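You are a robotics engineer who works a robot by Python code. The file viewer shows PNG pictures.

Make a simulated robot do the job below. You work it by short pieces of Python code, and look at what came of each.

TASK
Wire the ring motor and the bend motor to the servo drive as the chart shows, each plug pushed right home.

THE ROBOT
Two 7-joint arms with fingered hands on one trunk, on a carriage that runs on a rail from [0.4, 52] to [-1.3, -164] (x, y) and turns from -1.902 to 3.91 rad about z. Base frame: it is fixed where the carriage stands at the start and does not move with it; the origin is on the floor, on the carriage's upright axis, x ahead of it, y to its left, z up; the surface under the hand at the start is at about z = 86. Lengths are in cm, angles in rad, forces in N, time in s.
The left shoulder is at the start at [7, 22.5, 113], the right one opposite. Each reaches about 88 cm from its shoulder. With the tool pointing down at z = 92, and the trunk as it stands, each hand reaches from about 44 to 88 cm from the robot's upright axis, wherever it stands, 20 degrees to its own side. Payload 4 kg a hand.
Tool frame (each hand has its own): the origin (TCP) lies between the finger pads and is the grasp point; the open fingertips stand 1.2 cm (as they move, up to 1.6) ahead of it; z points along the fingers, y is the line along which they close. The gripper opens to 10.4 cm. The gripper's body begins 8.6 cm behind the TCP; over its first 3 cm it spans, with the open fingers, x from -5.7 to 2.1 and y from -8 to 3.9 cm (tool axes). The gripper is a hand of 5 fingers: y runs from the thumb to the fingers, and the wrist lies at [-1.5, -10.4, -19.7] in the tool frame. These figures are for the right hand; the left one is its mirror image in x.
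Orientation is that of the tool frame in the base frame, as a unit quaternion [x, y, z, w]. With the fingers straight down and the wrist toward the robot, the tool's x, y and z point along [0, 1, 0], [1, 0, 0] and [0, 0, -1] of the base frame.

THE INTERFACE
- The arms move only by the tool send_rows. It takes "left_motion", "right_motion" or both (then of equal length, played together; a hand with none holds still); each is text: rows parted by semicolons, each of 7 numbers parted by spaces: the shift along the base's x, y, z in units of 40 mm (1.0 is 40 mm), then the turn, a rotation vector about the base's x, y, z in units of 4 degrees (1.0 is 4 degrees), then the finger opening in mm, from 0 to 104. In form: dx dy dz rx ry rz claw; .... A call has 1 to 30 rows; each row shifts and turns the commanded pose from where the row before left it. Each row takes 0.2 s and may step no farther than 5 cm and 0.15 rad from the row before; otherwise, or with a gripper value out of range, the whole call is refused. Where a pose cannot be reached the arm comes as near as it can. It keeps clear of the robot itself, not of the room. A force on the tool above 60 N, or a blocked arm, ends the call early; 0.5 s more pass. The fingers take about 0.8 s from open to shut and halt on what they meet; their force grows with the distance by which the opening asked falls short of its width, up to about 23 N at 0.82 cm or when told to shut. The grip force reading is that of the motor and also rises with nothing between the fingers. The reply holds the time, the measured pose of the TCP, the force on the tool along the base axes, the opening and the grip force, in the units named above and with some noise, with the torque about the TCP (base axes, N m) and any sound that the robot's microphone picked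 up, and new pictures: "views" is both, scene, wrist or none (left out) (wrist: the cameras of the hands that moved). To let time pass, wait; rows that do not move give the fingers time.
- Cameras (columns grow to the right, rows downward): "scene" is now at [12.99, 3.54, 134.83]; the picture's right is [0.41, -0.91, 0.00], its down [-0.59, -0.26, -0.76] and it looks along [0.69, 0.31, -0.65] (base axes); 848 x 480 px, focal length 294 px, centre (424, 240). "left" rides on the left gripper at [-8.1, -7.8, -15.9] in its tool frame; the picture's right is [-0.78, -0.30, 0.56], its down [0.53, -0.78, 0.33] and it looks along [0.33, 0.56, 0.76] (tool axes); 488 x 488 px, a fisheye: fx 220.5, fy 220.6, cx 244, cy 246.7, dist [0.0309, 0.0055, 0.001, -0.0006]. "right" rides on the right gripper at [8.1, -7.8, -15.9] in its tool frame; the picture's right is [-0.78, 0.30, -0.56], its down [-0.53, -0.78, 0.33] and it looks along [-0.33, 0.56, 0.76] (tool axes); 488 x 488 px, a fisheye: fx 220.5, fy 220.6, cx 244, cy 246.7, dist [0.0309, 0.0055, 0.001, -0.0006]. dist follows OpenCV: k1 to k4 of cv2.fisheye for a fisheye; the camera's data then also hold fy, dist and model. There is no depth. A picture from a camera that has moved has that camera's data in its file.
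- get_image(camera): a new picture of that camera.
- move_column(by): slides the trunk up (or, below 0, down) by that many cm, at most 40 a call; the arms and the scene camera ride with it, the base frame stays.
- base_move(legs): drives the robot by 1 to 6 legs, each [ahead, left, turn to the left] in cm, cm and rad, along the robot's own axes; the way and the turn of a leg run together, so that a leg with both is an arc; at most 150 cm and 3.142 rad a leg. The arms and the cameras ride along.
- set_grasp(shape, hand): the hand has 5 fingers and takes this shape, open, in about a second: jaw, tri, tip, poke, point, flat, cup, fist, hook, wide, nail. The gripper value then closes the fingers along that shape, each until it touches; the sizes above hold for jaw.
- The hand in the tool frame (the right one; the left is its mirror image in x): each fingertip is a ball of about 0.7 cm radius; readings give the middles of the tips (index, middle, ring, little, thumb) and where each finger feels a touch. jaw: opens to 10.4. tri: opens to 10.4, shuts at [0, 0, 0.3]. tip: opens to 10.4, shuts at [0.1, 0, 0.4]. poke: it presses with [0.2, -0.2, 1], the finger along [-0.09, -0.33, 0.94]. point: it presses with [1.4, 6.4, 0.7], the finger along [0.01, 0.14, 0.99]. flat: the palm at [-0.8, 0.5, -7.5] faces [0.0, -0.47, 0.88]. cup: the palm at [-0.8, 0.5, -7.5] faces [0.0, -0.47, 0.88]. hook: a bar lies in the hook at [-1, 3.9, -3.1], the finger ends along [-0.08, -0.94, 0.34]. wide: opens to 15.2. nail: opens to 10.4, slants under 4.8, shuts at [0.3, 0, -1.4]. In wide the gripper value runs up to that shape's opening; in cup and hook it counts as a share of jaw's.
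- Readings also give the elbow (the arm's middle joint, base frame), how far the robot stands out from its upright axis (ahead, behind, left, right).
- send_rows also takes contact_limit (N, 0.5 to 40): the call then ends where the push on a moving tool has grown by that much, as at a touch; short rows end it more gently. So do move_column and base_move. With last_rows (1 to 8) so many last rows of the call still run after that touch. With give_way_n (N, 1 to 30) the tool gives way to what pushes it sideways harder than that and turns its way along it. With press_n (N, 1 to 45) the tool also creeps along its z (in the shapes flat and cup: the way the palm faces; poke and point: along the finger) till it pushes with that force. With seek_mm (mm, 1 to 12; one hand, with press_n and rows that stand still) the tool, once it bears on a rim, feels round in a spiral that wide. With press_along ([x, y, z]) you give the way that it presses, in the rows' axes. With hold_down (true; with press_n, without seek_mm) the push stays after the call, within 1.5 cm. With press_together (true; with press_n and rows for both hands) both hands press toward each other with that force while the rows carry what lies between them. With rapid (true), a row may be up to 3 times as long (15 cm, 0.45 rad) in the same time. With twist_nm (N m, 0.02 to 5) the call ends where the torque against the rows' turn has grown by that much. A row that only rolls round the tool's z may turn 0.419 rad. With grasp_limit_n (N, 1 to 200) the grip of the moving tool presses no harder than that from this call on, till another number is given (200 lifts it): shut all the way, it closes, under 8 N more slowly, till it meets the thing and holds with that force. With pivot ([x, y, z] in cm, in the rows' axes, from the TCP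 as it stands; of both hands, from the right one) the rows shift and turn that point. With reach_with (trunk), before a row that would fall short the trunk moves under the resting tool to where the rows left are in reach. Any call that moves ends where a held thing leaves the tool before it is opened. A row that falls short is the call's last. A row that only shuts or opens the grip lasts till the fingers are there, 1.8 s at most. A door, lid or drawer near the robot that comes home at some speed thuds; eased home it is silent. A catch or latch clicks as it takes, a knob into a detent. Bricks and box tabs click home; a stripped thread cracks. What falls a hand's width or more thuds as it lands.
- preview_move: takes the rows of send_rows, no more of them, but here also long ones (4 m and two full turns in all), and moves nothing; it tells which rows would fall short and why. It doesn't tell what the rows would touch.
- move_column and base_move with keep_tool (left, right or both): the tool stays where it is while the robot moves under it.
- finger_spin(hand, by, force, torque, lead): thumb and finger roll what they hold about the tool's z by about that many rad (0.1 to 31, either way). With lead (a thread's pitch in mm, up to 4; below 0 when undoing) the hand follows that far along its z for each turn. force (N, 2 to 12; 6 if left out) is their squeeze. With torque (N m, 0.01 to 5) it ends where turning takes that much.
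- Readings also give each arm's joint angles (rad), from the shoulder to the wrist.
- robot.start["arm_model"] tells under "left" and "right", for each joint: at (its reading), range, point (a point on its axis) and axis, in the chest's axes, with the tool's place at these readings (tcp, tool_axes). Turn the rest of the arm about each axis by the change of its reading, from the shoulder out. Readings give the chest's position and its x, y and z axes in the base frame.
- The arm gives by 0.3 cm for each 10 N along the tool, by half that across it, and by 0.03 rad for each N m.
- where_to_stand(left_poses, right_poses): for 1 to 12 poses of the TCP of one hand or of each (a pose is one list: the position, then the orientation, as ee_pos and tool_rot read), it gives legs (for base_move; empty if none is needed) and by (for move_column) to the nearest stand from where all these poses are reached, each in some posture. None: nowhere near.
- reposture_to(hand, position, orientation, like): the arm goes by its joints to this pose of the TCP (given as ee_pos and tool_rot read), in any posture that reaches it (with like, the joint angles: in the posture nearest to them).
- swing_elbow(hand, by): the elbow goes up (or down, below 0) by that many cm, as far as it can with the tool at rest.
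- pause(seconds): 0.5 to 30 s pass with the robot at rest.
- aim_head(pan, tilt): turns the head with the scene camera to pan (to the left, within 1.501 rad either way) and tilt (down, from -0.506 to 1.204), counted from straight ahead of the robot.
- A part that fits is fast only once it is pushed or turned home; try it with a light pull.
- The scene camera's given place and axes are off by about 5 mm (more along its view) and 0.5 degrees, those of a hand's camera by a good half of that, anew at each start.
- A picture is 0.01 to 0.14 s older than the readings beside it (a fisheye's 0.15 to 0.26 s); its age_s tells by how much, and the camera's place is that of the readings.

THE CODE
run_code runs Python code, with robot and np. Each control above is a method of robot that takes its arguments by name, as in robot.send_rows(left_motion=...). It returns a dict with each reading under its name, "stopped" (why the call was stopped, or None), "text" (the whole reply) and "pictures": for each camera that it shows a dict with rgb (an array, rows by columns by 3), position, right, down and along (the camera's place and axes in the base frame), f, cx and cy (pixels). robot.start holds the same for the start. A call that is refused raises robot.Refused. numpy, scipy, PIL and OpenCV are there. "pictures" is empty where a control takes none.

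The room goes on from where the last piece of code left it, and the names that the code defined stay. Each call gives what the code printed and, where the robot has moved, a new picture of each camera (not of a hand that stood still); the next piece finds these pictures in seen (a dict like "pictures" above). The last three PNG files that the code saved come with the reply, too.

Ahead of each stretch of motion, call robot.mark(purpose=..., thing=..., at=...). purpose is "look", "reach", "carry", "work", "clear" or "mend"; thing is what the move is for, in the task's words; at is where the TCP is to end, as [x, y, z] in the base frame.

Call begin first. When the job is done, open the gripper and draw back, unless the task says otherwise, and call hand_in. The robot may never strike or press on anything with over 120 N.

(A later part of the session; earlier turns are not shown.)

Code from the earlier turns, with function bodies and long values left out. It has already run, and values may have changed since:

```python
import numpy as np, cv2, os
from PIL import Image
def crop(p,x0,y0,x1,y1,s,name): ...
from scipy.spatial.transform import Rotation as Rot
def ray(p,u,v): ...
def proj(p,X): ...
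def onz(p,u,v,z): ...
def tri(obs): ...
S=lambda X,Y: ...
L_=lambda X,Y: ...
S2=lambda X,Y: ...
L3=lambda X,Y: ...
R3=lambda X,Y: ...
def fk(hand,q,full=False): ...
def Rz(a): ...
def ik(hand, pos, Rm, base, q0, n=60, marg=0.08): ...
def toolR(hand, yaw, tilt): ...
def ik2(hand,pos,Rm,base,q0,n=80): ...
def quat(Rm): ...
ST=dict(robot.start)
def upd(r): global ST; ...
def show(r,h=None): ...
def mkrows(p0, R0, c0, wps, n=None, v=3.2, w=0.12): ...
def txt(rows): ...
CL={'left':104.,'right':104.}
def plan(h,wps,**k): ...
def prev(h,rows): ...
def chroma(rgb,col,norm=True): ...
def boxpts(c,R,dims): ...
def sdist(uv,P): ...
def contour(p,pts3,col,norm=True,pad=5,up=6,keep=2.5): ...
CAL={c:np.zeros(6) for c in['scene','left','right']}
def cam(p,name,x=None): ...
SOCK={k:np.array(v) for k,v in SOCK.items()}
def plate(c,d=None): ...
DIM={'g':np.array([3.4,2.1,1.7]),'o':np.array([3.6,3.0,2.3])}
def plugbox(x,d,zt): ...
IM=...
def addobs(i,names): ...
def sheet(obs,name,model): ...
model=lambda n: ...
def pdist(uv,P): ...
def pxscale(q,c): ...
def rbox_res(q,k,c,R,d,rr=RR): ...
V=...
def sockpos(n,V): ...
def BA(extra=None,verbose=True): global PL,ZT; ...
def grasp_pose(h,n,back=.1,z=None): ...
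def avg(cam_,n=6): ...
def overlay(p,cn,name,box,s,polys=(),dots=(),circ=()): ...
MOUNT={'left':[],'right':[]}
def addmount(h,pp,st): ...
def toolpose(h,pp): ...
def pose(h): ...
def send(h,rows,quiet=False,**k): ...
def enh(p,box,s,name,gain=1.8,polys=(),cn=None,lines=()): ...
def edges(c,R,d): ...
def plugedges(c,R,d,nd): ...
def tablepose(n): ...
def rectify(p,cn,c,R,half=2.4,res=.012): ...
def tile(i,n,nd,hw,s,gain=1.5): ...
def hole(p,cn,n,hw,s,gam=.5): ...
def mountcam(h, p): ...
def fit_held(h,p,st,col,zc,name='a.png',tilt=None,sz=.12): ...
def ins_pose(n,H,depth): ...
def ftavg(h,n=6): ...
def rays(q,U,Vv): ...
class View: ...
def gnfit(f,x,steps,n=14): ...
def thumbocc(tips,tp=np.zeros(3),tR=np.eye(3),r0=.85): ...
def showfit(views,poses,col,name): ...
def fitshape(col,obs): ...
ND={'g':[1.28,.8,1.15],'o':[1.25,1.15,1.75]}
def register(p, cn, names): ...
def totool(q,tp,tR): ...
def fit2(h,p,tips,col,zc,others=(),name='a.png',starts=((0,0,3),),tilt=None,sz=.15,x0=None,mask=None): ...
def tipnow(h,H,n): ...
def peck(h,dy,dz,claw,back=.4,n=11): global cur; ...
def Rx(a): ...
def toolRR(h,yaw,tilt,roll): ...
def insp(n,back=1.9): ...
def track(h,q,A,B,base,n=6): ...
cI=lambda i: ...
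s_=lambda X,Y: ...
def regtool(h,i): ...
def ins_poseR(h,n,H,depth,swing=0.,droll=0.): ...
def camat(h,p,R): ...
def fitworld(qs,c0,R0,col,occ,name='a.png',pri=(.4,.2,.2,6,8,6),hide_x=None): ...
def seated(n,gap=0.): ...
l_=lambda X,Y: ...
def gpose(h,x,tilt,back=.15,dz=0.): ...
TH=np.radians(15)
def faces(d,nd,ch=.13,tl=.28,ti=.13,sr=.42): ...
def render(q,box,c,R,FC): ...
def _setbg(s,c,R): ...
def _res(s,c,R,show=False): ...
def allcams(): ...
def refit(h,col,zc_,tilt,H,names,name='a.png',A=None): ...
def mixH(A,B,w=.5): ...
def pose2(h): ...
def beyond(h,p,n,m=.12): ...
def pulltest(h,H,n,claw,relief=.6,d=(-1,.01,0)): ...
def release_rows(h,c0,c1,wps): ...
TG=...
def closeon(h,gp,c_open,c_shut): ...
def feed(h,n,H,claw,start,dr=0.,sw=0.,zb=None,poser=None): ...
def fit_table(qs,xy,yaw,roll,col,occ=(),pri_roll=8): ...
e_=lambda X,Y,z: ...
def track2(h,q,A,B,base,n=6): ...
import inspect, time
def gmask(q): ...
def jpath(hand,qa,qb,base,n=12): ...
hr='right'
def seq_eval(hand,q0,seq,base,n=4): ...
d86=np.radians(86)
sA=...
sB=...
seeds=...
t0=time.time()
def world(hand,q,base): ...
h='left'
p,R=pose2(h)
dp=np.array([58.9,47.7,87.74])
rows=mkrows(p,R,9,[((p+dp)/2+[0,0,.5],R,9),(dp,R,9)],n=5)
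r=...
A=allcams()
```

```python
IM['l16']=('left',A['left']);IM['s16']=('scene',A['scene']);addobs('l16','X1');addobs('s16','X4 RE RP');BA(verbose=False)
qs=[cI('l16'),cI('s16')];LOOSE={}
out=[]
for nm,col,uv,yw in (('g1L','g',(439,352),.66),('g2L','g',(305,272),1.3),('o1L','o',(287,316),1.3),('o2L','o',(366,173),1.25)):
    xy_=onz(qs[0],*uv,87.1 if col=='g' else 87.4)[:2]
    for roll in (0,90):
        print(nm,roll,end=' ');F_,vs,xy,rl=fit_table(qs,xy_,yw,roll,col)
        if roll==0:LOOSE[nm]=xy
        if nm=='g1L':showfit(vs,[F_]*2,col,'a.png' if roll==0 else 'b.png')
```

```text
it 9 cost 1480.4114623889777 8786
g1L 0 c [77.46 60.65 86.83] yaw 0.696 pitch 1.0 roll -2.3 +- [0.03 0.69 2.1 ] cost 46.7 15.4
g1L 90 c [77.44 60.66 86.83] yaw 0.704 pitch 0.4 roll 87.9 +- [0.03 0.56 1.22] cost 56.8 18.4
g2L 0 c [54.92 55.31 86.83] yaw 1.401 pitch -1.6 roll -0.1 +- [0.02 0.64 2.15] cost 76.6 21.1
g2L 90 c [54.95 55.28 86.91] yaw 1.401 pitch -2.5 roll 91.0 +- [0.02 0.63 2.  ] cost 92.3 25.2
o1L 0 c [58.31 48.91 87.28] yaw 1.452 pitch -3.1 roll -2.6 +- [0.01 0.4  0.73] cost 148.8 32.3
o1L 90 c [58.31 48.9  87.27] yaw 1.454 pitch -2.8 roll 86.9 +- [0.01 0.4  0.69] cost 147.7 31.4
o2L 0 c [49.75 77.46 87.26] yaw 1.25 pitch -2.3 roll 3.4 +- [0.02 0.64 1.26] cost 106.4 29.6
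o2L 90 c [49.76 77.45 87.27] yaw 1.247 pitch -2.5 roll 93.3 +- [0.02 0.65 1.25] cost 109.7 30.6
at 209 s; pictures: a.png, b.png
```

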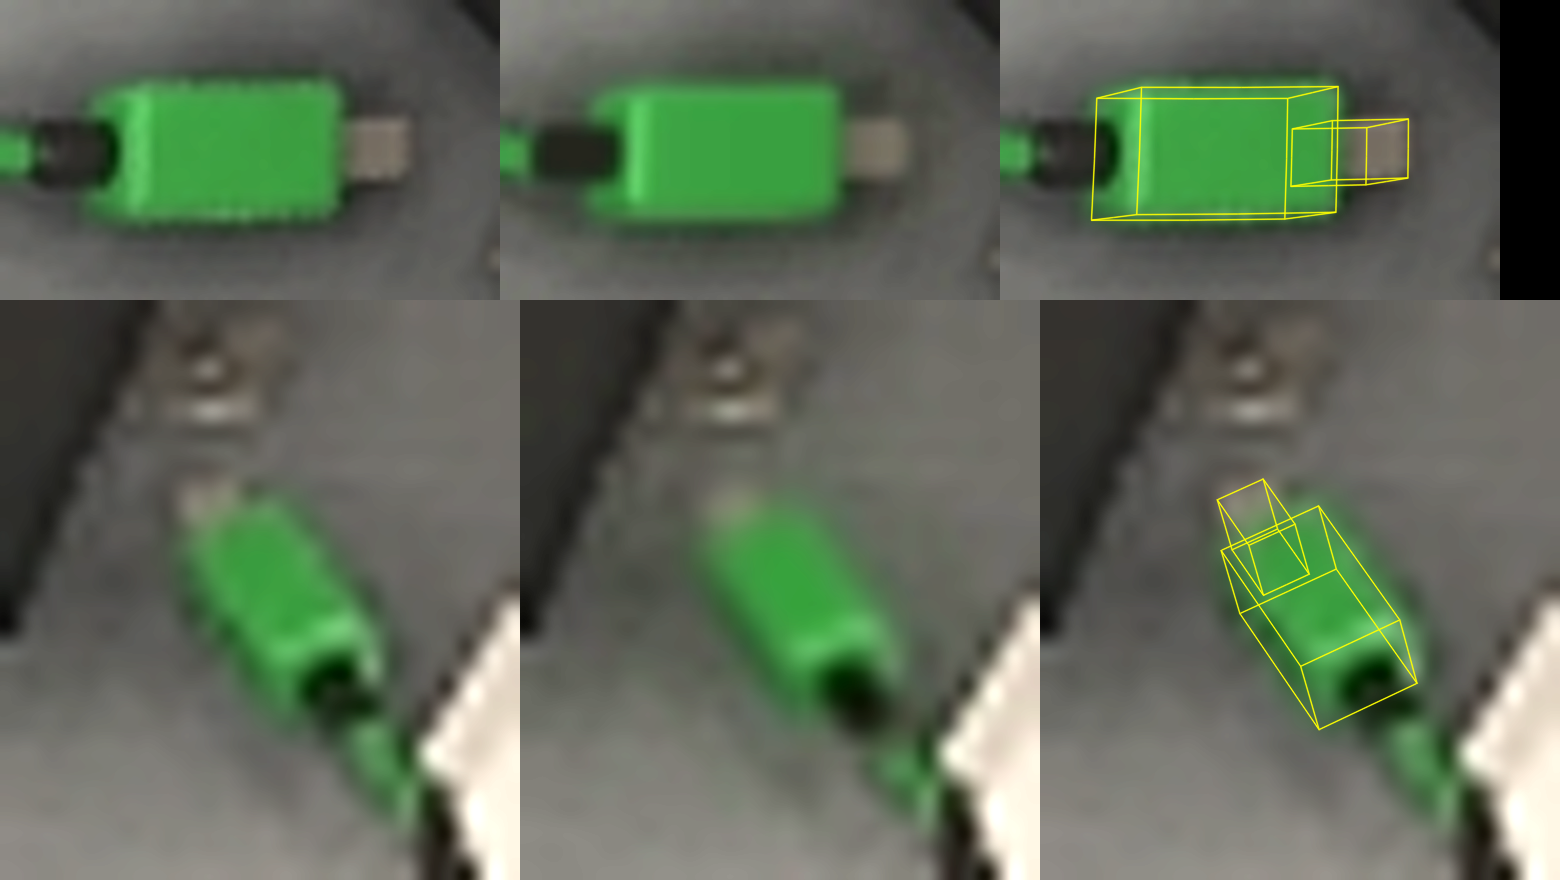

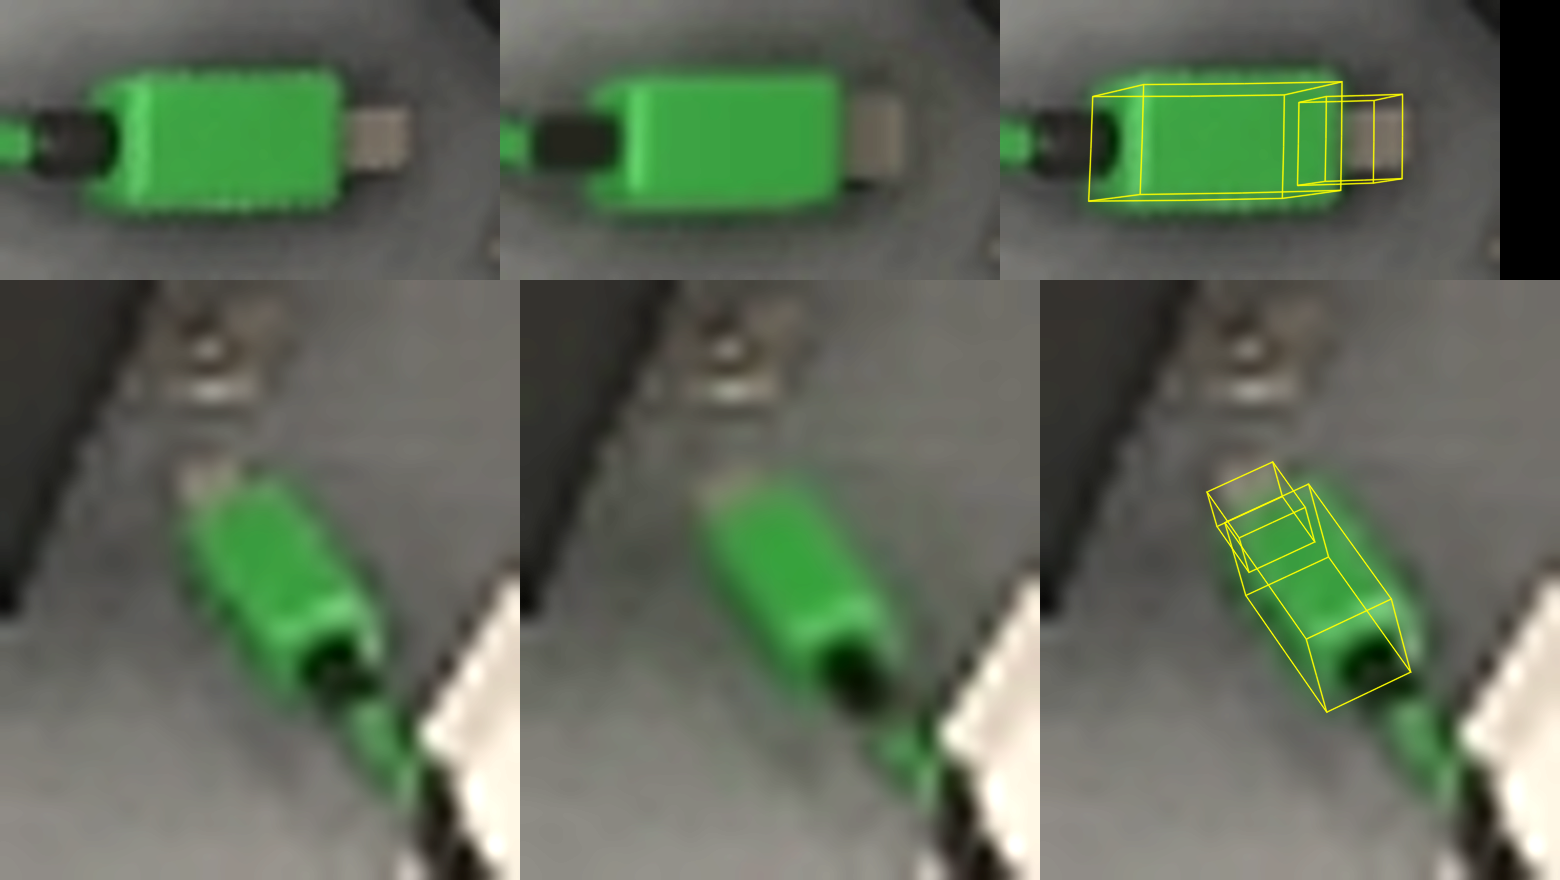

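```python
bc=(32.3,-.321,133.2);bf=(48.3,.47,128.)
def xf(p,R,b_from,b_to):
    ca=np.array([.008*b_from[0],b_from[0],b_from[2]]);cb=np.array([.008*b_to[0],b_to[0],b_to[2]]);Q=Rz(b_to[1]-b_from[1])
    return cb+Q@(np.array(p)-ca),Q@R
gp,gR=gpose(hr,LOOSE['g2L'],TG,dz=-.08);print(gp)
hp,hR=xf(gp+[-1,-2,13],gR,bf,bc);print(hp)
pr,Rr=pose(hr);CL[hr]=104
rowsR=mkrows(pr,Rr,104,[(hp,hR,36)],v=3.6);prev(hr,rowsR)
qpark=np.array([2.1,-.15,-1.4,1.25,-1.6,1.75,.4])
p_,R_,P=world('left',qpark,bf);print('tcp',p_.round(),'cam',camat('left',p_,R_).round(),'look',(R_@[.33,.56,.76]).round(2),'elb',P[3].round(),'wr',P[5].round())
jpath('left',np.array(ST['left_joint angles']),qpark,bc,5)
print(mountcam,len(MOUNT['right']),len(MOUNT['left']))
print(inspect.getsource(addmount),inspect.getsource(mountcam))
```

```text
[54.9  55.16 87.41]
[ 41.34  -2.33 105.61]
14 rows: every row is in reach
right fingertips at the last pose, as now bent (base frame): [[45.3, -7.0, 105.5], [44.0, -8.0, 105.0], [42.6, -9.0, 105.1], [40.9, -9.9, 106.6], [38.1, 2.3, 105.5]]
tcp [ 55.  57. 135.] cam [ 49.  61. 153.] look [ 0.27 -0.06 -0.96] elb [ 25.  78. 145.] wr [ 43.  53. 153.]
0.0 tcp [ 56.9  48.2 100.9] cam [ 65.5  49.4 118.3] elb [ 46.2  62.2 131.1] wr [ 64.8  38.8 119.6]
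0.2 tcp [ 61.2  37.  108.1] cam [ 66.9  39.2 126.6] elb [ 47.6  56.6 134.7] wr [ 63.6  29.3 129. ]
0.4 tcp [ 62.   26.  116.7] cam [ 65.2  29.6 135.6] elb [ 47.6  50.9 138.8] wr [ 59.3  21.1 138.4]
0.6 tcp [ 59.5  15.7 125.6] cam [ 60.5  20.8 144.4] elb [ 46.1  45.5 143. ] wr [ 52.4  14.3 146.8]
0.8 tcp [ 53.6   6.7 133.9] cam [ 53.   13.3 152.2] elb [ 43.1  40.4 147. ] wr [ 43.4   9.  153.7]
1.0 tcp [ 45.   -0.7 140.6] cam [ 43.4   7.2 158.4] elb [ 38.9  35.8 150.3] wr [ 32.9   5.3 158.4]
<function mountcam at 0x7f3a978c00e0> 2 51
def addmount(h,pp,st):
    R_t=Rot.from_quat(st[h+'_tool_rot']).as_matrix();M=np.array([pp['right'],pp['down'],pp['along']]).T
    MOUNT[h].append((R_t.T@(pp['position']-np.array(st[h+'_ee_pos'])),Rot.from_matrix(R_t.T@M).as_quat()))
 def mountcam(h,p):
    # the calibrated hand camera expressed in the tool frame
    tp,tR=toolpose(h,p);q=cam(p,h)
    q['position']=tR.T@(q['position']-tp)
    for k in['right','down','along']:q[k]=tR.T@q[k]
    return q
at 209 s; pictures: scene
```

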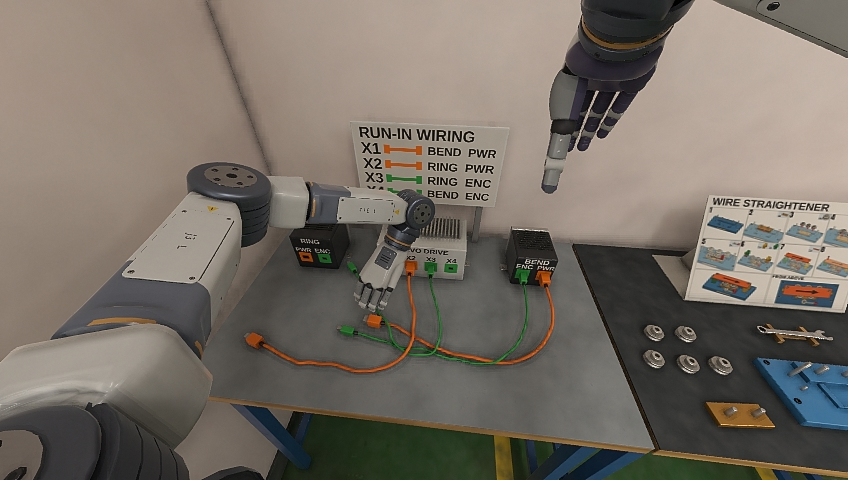

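```python
Mx=np.diag([-1.,1,1])
for t_,qq_ in MOUNT['left']:
    M=Rot.from_quat(qq_).as_matrix();MOUNT['right'].append((Mx@t_,Rot.from_matrix(Mx@M@Mx).as_quat()))
print(MOUNT['right'][0],MOUNT['right'][-1])
qpark=np.array([2.1,-.14,-1.4,.85,-1.6,1.75,.4])
p_,R_,P=world('left',qpark,bf);print('tcp',p_.round(),'cam',camat('left',p_,R_).round(),'look',(R_@[.33,.56,.76]).round(2),'elb',P[3].round(),'wr',P[5].round())
robot.mark(purpose='reach',thing='green plug for X4',at=gp.tolist())
r=send(hr,rowsR)
assert not r['stopped']
p_,R_,P=world('left',qpark,bc)
robot.mark(purpose='clear',thing='left arm out of the way',at=p_.tolist())
r=upd(robot.reposture_to(hand='left',position=p_.tolist(),orientation=Rot.from_matrix(R_).as_quat().tolist(),like=qpark.tolist()));show(r,'left')
e_=np.array(r['left_elbow']);print('elbow after drive',xf(e_,np.eye(3),bc,bf)[0],r['stands out'])
```

```text
(array([  8.03,  -7.97, -15.94]), array([-0.24,  0.24,  0.91,  0.23])) (array([  8.14,  -7.9 , -15.85]), array([-0.24,  0.24,  0.91,  0.23]))
tcp [ 61.  68. 140.] cam [ 52.  73. 156.] look [ 0.34 -0.15 -0.93] elb [ 25.  79. 145.] wr [ 50.  63. 158.]
t 212.6 stopped: None | base [0.39, 32.07, -0.321] chest [0.11, 32.41, 132.97]
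right pos [41.36, -2.64, 105.58] rot [0.949, 0.298, 0.098, -0.032] F [-0.1, 0.6, -0.1] T [-0.01, -0.03, 0.02] w 3.25 g 0.1
   q [1.55, 0.911, -1.841, 2.225, -2.424, 1.484, -0.993] elb [12.82, -22.64, 132.07] tips [[0.55, 2.27, 0.43], [-1.07, 2.42, 0.38], [-2.71, 2.49, 0.02], [-4.23, 2.82, -1.26], [0.03, -2.03, 0.15]]
   extra {"right joints allow a turn about the tool's z of": [4.712, -1.396]}
   fine [ 41.3   -2.62 105.63]
t 214.9 stopped: None | base [0.39, 32.06, -0.321] chest [0.34, 32.35, 133.15]
left pos [56.75, 2.47, 145.09] rot [-0.243, 0.836, -0.416, 0.261] F [0.1, 0.3, 0.2] T [0.0, 0.01, 0.0] w 3.82 g 0.0
   q [2.142, -0.134, -1.485, 0.848, -1.511, 1.712, 0.4] elb [38.72, 36.47, 151.35] tips [[-0.59, 2.68, 0.39], [1.09, 2.7, 0.38], [2.83, 2.7, 0.0], [4.27, 3.01, -1.19], [-0.01, -2.69, 0.3]]
elbow after drive [ 24.46  78.58 146.15] [80.1, 25.0, 43.4, 211.5]
at 215 s; pictures: scene, right, left
```

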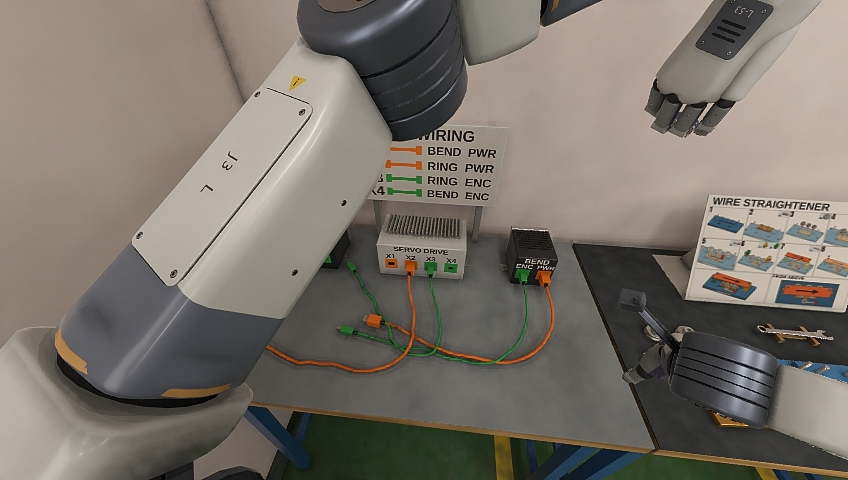

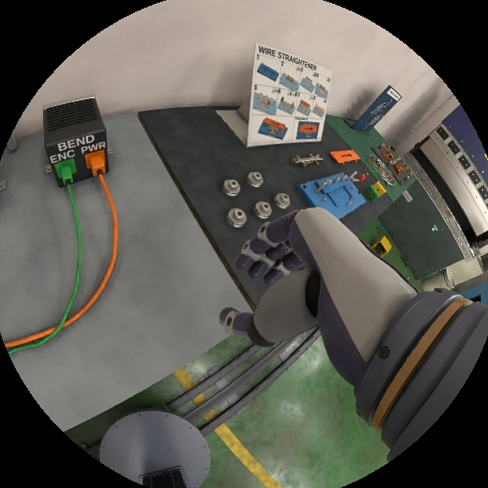

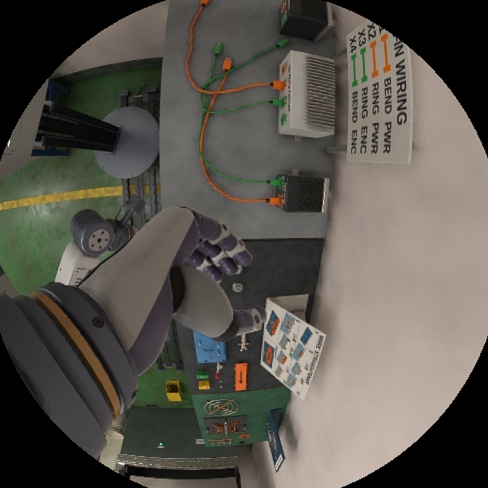

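```python
robot.mark(purpose='reach',thing='green plug for X4',at=gp.tolist())
th_=.47+.321;mid=-.321+th_/2;sc_=np.sin(th_/2)/(th_/2);v_=(Rz(-mid)@np.array([.12,16.0,0]))[:2]/sc_
r=upd(robot.base_move(legs=[[float(v_[0]),float(v_[1]),th_]]));print(r['stopped'],r['robot x, y, heading'])
assert not r['stopped']
r=upd(robot.move_column(by=-5))
r=upd(robot.aim_head(pan=-.42,tilt=.8));show(r)
A=allcams()
enh(A['scene'],(0,0,848,480),2,'a.png',gain=1.4)
```

```text
None [0.32, 48.21, 0.47]
t 220.9 stopped: None | base [0.33, 48.2, 0.47] chest [0.28, 48.47, 128.3]
left pos [61.15, 67.92, 139.97] rot [-0.549, 0.676, -0.282, 0.403] F [0.0, 0.7, -0.2] T [0.02, 0.01, 0.0] w 3.82 g 0.0
   q [2.138, -0.129, -1.487, 0.86, -1.511, 1.709, 0.405] elb [24.47, 78.76, 146.41] tips [[-0.59, 2.68, 0.39], [1.09, 2.7, 0.38], [2.83, 2.7, 0.0], [4.27, 3.01, -1.19], [-0.01, -2.69, 0.3]]
right pos [54.04, 53.28, 100.76] rot [0.759, 0.643, 0.077, -0.067] F [0.4, -0.8, -0.2] T [0.0, 0.0, 0.0] w 3.55 g 0.0
   q [1.546, 0.909, -1.847, 2.222, -2.431, 1.478, -0.99] elb [48.47, 18.59, 127.15] tips [[0.57, 2.48, 0.43], [-1.0, 2.49, 0.36], [-2.71, 2.49, 0.02], [-4.23, 2.82, -1.26], [0.01, -2.62, 0.33]]
at 221 s; pictures: scene, right, left, a.png
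```

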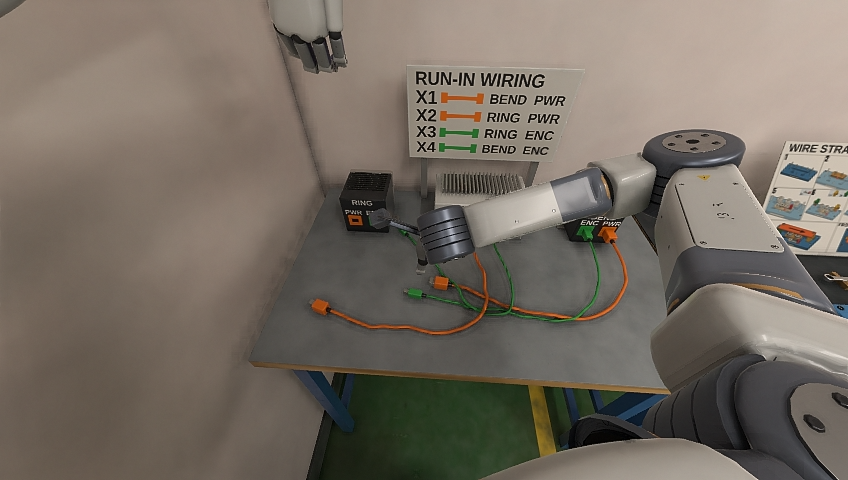

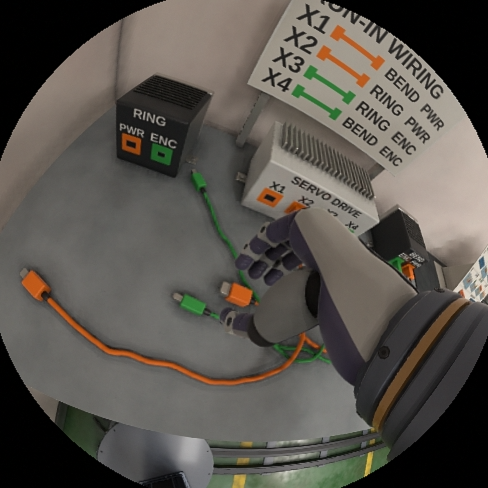

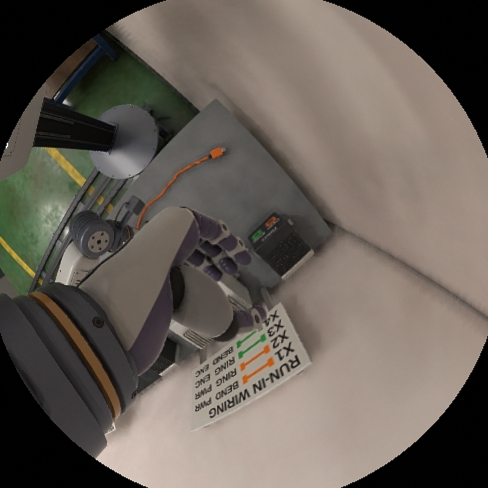

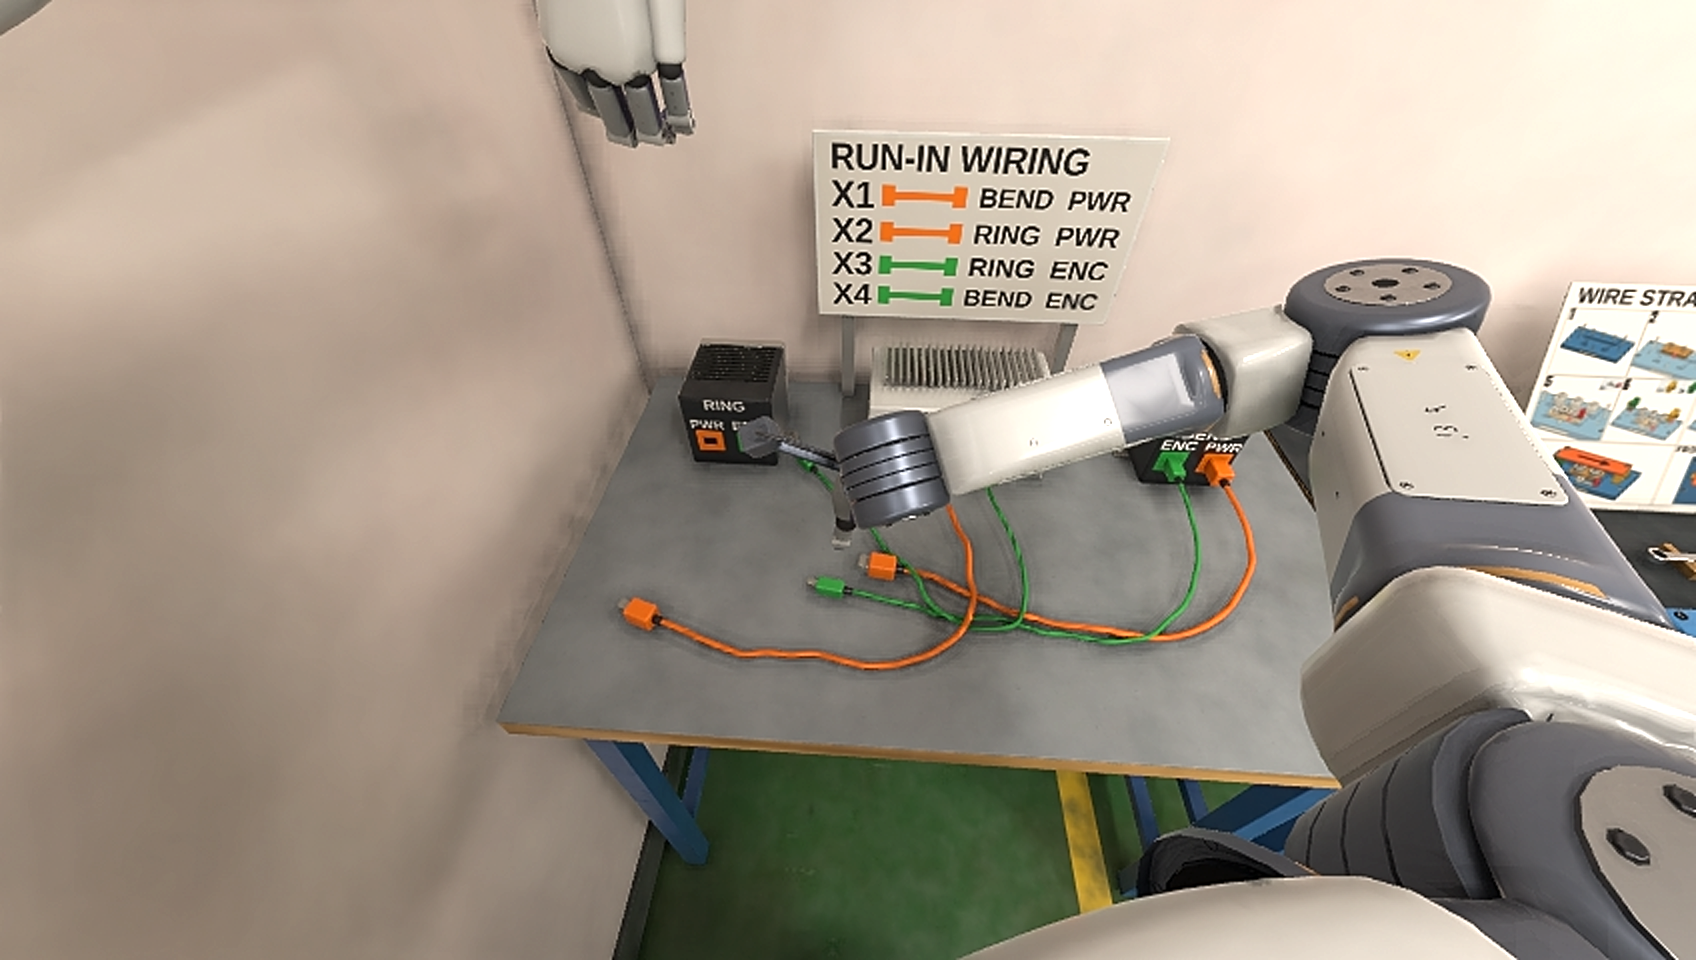

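```python
IM['r17']=('right',A['right']);IM['s17']=('scene',A['scene']);IM['l17']=('left',A['left'])
addobs('r17','RE RP X1');addobs('s17','RP');addobs('l17','RE RP');BA(verbose=False);print(CAL,V['nr17'],{k:SOCK[k] for k in('X4','RE','RP')})
enh(A['scene'],(290,200,650,350),4.6,'a.png',gain=1.5)
# top view from the scene camera
q=cI('s17');X,Y=np.meshgrid(np.arange(85,34,-.06),np.arange(90,-5,-.06),indexing='ij');uv=proj(q,np.c_[X.ravel(),Y.ravel(),np.full(X.size,86.3)])-.5
top=cv2.remap(q['rgb'],uv[:,0].reshape(X.shape).astype(np.float32),uv[:,1].reshape(X.shape).astype(np.float32),cv2.INTER_CUBIC);top=np.clip(top*1.5,0,255).astype(np.uint8)
def grid(top):
    for x in range(40,85,10):cv2.line(top,(0,int((85-x)/.06)),(top.shape[1],int((85-x)/.06)),(255,255,255),1);cv2.putText(top,str(x),(2,int((85-x)/.06)-3),0,.6,(255,255,0),2)
    for y in range(0,90,10):cv2.line(top,(int((90-y)/.06),0),(int((90-y)/.06),top.shape[0]),(255,255,255),1);cv2.putText(top,str(y),(int((90-y)/.06)+3,18),0,.6,(255,255,0),2)
    return top
Image.fromarray(grid(top)).save('b.png')
def topview(q,name):
    uv=proj(q,np.c_[X.ravel(),Y.ravel(),np.full(X.size,86.3)])-.5
    t=cv2.remap(q['rgb'],uv[:,0].reshape(X.shape).astype(np.float32),uv[:,1].reshape(X.shape).astype(np.float32),cv2.INTER_CUBIC);Image.fromarray(grid(np.clip(t*1.5,0,255).astype(np.uint8))).save(name)
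```

```text
it 5 cost 1518.7572050529118 9060
{'scene': array([ 0.1 ,  0.35,  0.69,  0.23, -0.03, -0.39]), 'left': array([ 0.13, -0.05, -0.22, -0.16,  0.09,  0.09]), 'right': array([-0.04,  0.12,  0.38,  0.27,  0.12, -0.08])} [-0.03 -0.02 -0.03  0.04 -0.04 -0.  ] {'X4': array([76.39, 29.29, 90.87]), 'RE': array([76.76, 68.42, 90.84]), 'RP': array([76.78, 74.44, 90.84])}
at 221 s; pictures: a.png, b.png
```

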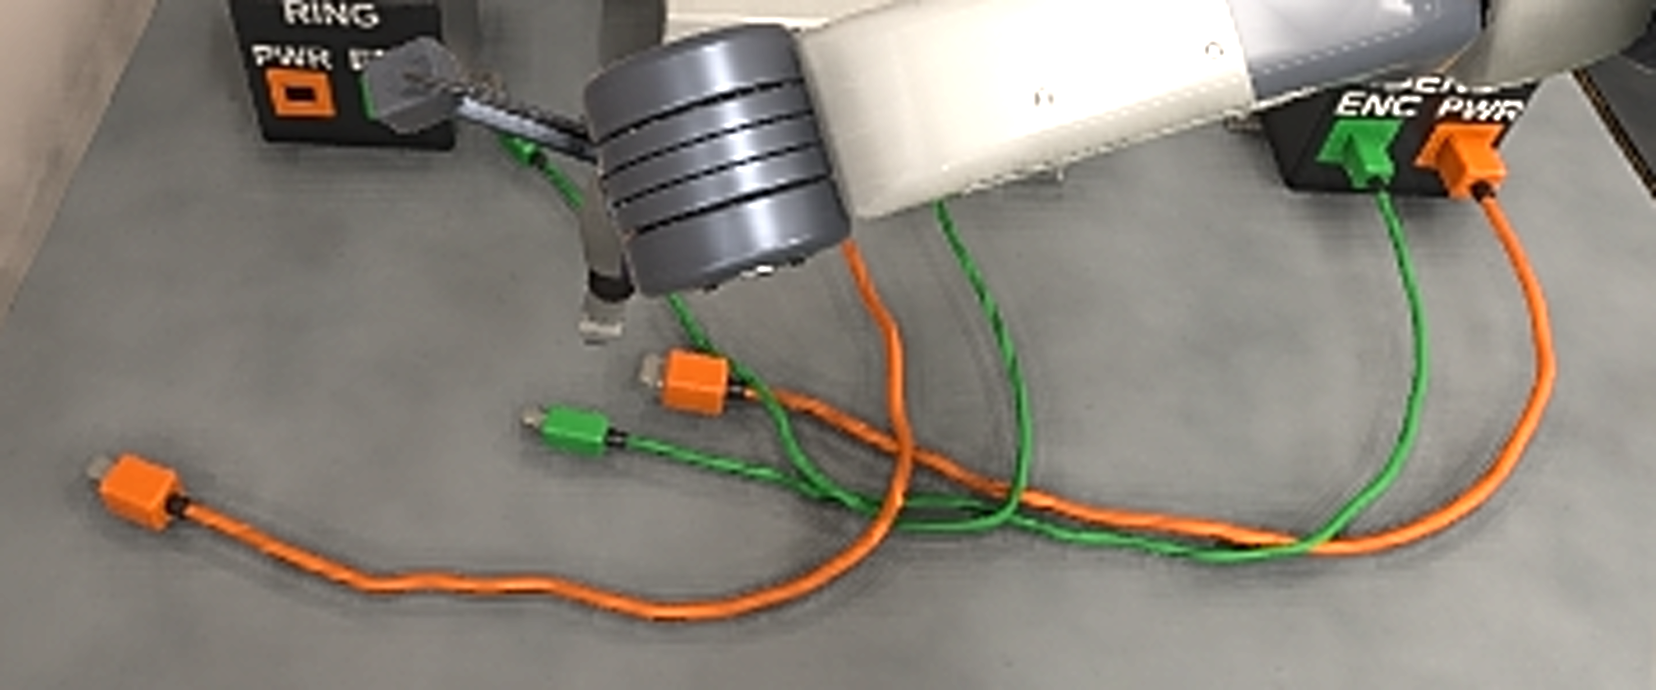

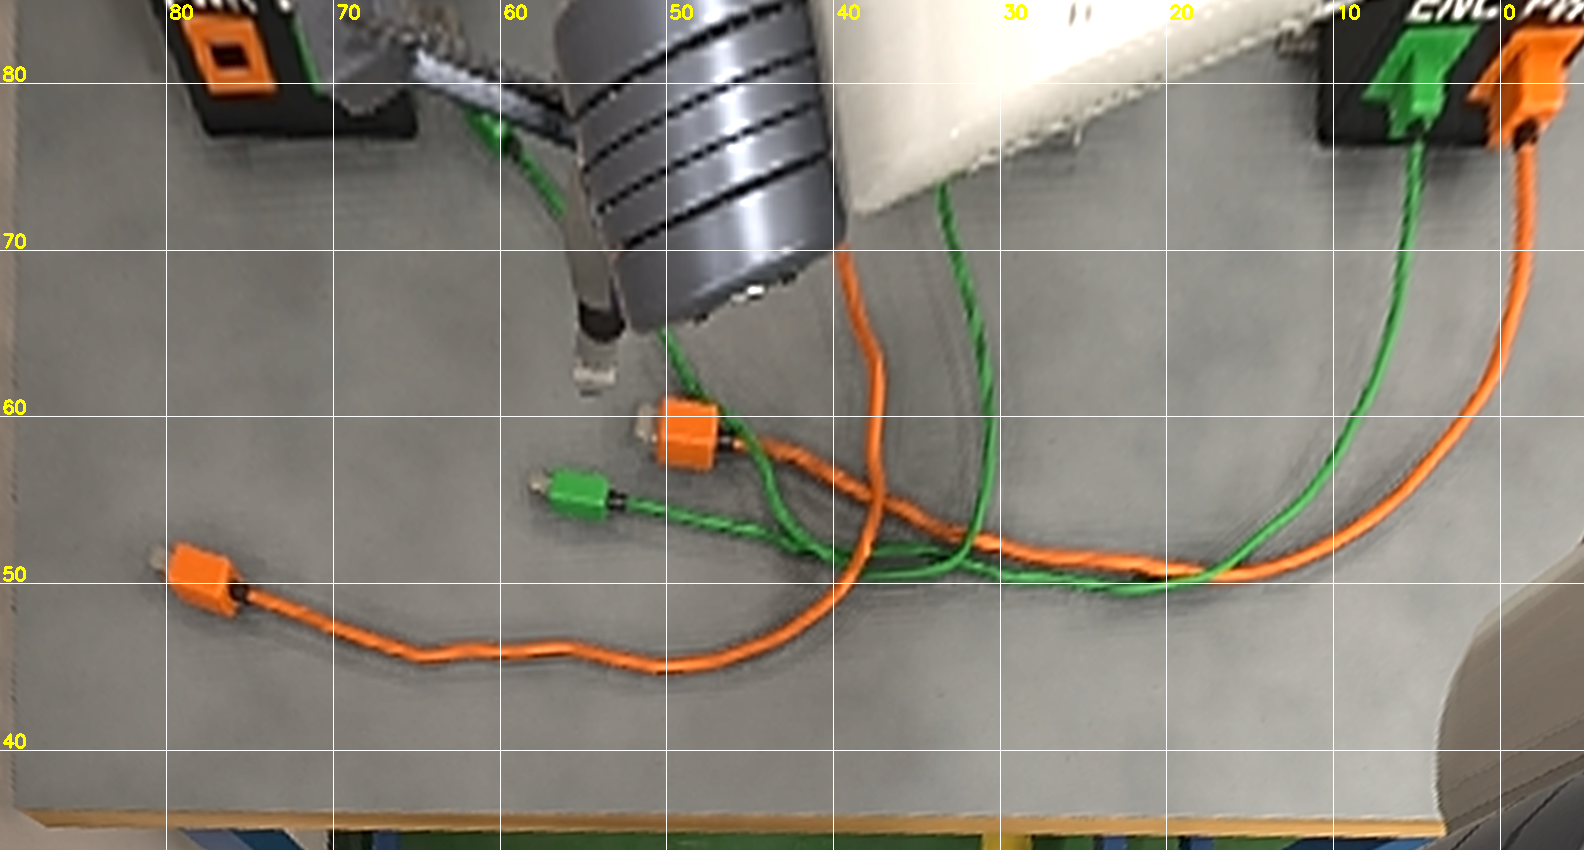

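```python
h='right'
F_,vs,xy,rl=fit_table([cI('r17'),cI('s17')],LOOSE['g2L'][:2],LOOSE['g2L'][2],0,'g',pri_roll=2);xyg=xy
gp,gR=gpose(h,xy,TG,dz=-.08);print(gp)
robot.mark(purpose='reach',thing='green plug for X4',at=gp.tolist())
rows=plan(h,[(gp+[-.15,.2,4],gR,30),(gp+[-.1,.1,1.3],gR,29)],v=2.8);prev(h,rows)
r=send(h,rows)
A=allcams();q=cam(A[h],h);u,v=proj(q,[xy[0],xy[1],86.8]).astype(int)
enh(A[h],(u-55,v-55,u+55,v+55),7,'a.png',gain=1.7,cn=h,lines=plugedges(np.array([xy[0],xy[1],86.76]),Rz(xy[2]),DIM['g']-.06,ND['g']))
```

```text
c [54.99 55.31 86.8 ] yaw 1.416 pitch -1.0 roll 1.0 +- [0.02 0.65 1.16] cost 81.1 21.0
[54.96 55.16 87.41]
7 rows: every row is in reach
right fingertips at the last pose, as now bent (base frame): [[57.4, 55.6, 88.4], [57.2, 53.9, 88.1], [56.9, 52.3, 88.1], [57.0, 50.6, 89.0], [52.3, 55.8, 88.4]]
t 222.7 stopped: None | base [0.33, 48.2, 0.47] chest [0.28, 48.47, 128.3]
right pos [54.75, 55.28, 88.59] rot [0.756, 0.647, 0.075, -0.068] F [-0.4, 0.6, 0.5] T [-0.02, -0.01, -0.01] w 3.06 g 0.1
   q [1.311, 0.77, -1.936, 1.99, -2.676, 1.335, -0.881] elb [48.95, 22.46, 120.88] tips [[0.57, 2.07, 0.4], [-1.05, 2.26, 0.44], [-2.72, 2.31, -0.02], [-4.22, 2.48, -1.15], [0.02, -2.19, 0.36]]
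   extra {"right joints allow a turn about the tool's z of": [4.887, -0.349]}
   fine [54.78 55.18 88.81]
at 223 s; pictures: scene, right, a.png
```

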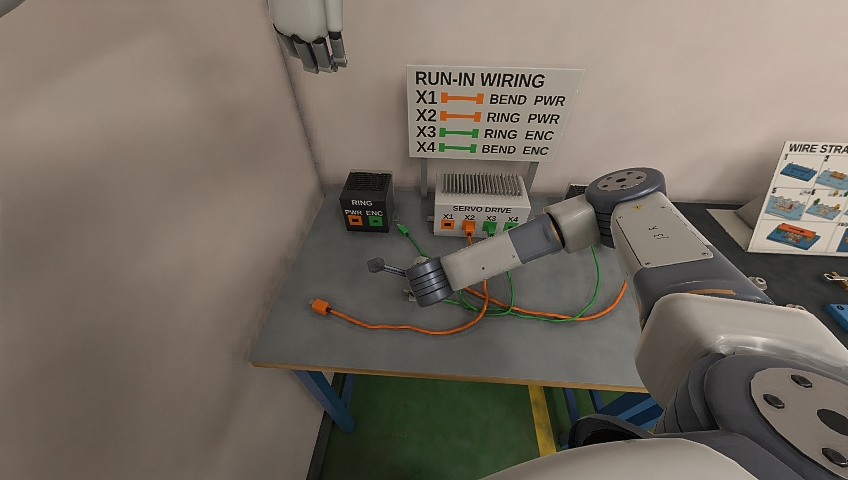

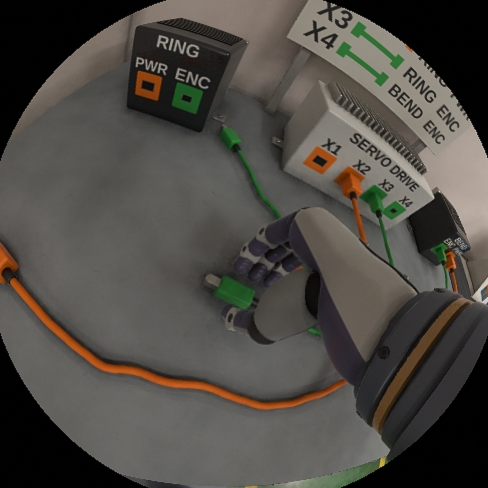

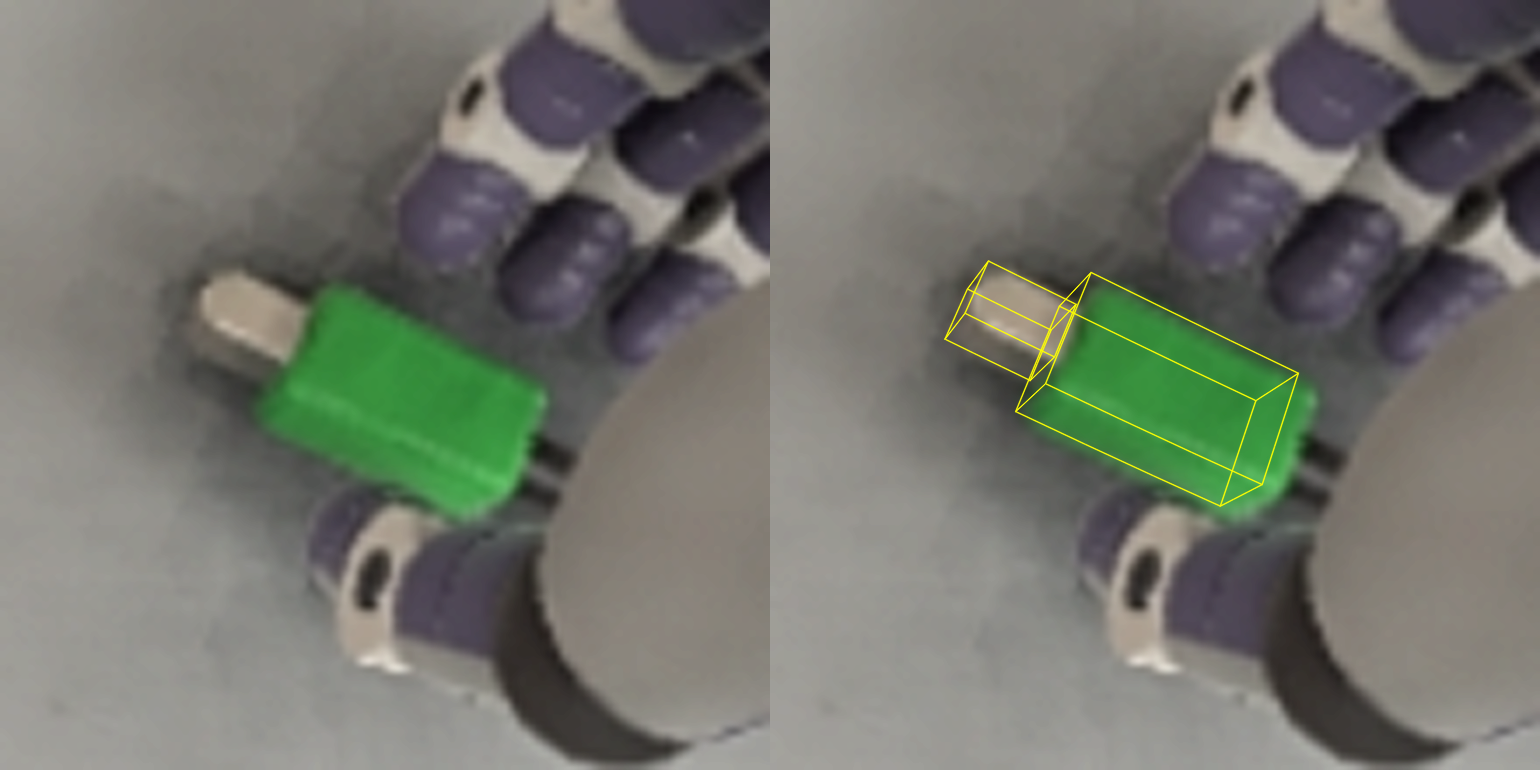

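```python
IM['r18']=('right',A['right']);IM['s18']=('scene',A['scene']);addobs('r18','RE RP X1 X4');addobs('s18','RP RE X1');BA(verbose=False);print(CAL['right'],V['nr18'])
F_,vs,xy,rl=fit_table([cam(A[h],h)],xyg[:2],xyg[2],0,'g',pri_roll=1)
gp,gR=gpose(h,xy,TG,dz=-.05);p,R=pose2(h);d=gp-p;print(d)
r=send(h,[np.r_[d[:2]*.7/4,d[2]*.45/4,0,0,0,29],np.r_[d[:2]*.3/4,d[2]*.4/4,0,0,0,26],[0,0,d[2]*.15/4,0,0,0,22],[0,0,0,0,0,0,6],[0,0,0,0,0,0,6]])
zg=pose2(h)[0][2];p,R=pose2(h)
dp=np.array([48.4,47.6,zg+.02]);dR=toolR(h,1.62,TG)
rows=mkrows(p,R,6,[(p+[-1.5,-.6,.7],R,6),(np.array([50,51,zg+.9]),toolR(h,1.55,TG),6),(dp+[0,.3,.5],dR,6),(dp,dR,6)],v=1.8);prev(h,rows)
```

```text
it 4 cost 1570.1066452876726 9364
[-0.08  0.04  0.43  0.21  0.1  -0.12] [-0.07 -0.03  0.01  0.03 -0.07 -0.04]
c [54.93 55.18 86.81] yaw 1.416 pitch -0.3 roll 0.5 +- [0.02 0.54 0.71] cost 105.3 21.2
[ 0.15 -0.2  -1.26]
t 224.4 stopped: None | base [0.33, 48.2, 0.47] chest [0.42, 48.53, 128.32]
right pos [55.04, 55.22, 87.72] rot [0.755, 0.648, 0.079, -0.068] F [0.0, 1.1, 5.4] T [0.01, -0.06, 0.03] w 1.81 g 23.0
   q [1.292, 0.766, -1.941, 1.967, -2.702, 1.316, -0.874] elb [49.02, 22.87, 120.29] tips [[0.42, 1.68, 0.32], [-1.08, 1.58, 0.27], [-2.73, 1.28, 0.03], [-4.25, 1.36, -1.16], [0.06, -0.98, 0.1]]
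   extra {'left_mean force': [-0.14, -0.05, 0.05], 'right_mean force': [0.3, 0.82, 5.72], 'right_touch': [[0.58, 1.33, 0.35], [-1.07, 1.24, 0.32], [-2.81, 0.59, 0.07], None, [-0.05, -0.62, 0.13]], "right joints allow a turn about the tool's z of": [4.887, -0.349]}
   fine [55.01 55.28 87.76]
9 rows: right hand would fall short: row 7, 8 (row 7: joint 3, 5 at its end (1 is at the shoulder); short by 0.4 cm and 0.017 rad; another posture of the arm reaches the last pose; with reach_with the robot looks for a place from which the rows are in reach)
right fingertips at the last pose, as now bent (base frame): [[50.1, 48.1, 87.3], [50.0, 46.5, 86.9], [49.8, 44.8, 86.9], [50.0, 43.2, 87.8], [47.4, 47.5, 87.4]]
at 224 s; pictures: scene, right
```

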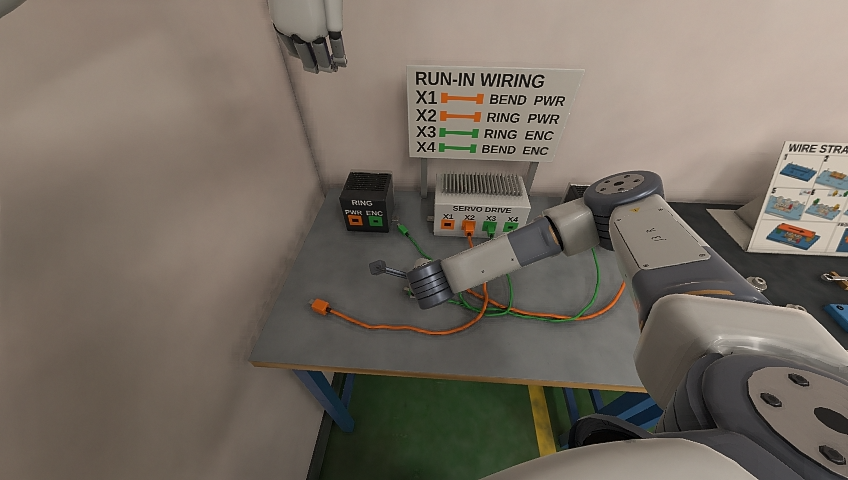

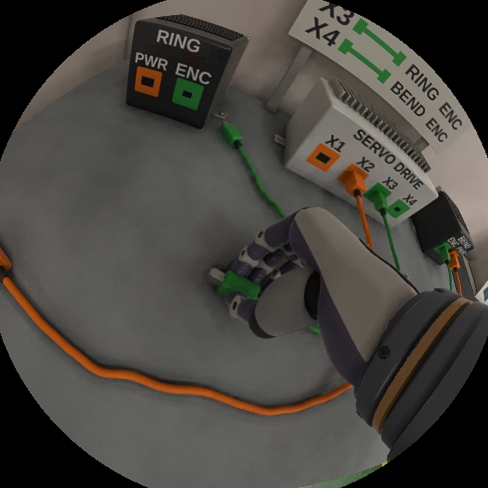

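```python
r=send(h,[[0,0,0,0,0,0,23],[-.03/4,-.1/4,0,0,0,0,24],[0,0,0,0,0,0,22],[0,0,0,0,0,0,6],[0,0,0,0,0,0,6]])
zg=pose2(h)[0][2];p,R=pose2(h)
dp=np.array([48.5,47.8,zg+.02]);dR=toolR(h,1.45,TG)
rows=mkrows(p,R,6,[(p+[-1.5,-.6,.7],R,6),(np.array([50,51,zg+.9]),toolR(h,1.44,TG),6),(dp+[0,.3,.5],dR,6),(dp,dR,6)],v=1.8);prev(h,rows)
```

```text
t 227.1 stopped: None | base [0.33, 48.2, 0.47] chest [0.37, 48.39, 128.33]
right pos [55.01, 55.0, 87.4] rot [0.755, 0.648, 0.079, -0.068] F [0.0, -0.1, 0.7] T [-0.01, -0.01, -0.02] w 1.81 g 15.6
   q [1.286, 0.77, -1.944, 1.969, -2.712, 1.314, -0.869] elb [48.89, 22.63, 120.27] tips [[0.58, 1.69, 0.35], [-1.01, 1.63, 0.39], [-2.69, 1.21, -0.02], [-4.25, 1.36, -1.16], [0.2, -1.04, 0.11]]
   extra {'left_mean force': [-0.09, -0.18, 0.13], 'right_mean force': [0.22, 0.32, 0.87], 'right_touch': [[0.63, 1.31, 0.34], [-1.06, 1.02, 0.26], [-2.57, 0.6, 0.03], None, [0.11, -0.61, 0.24]], "right joints allow a turn about the tool's z of": [4.887, -0.175]}
   fine [54.97 55.04 87.47]
8 rows: every row is in reach
right fingertips at the last pose, as now bent (base frame): [[50.2, 48.2, 87.3], [49.9, 46.6, 86.9], [49.3, 45.0, 86.9], [49.3, 43.3, 87.7], [47.4, 48.0, 87.3]]
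at 227 s; pictures: scene, right
```

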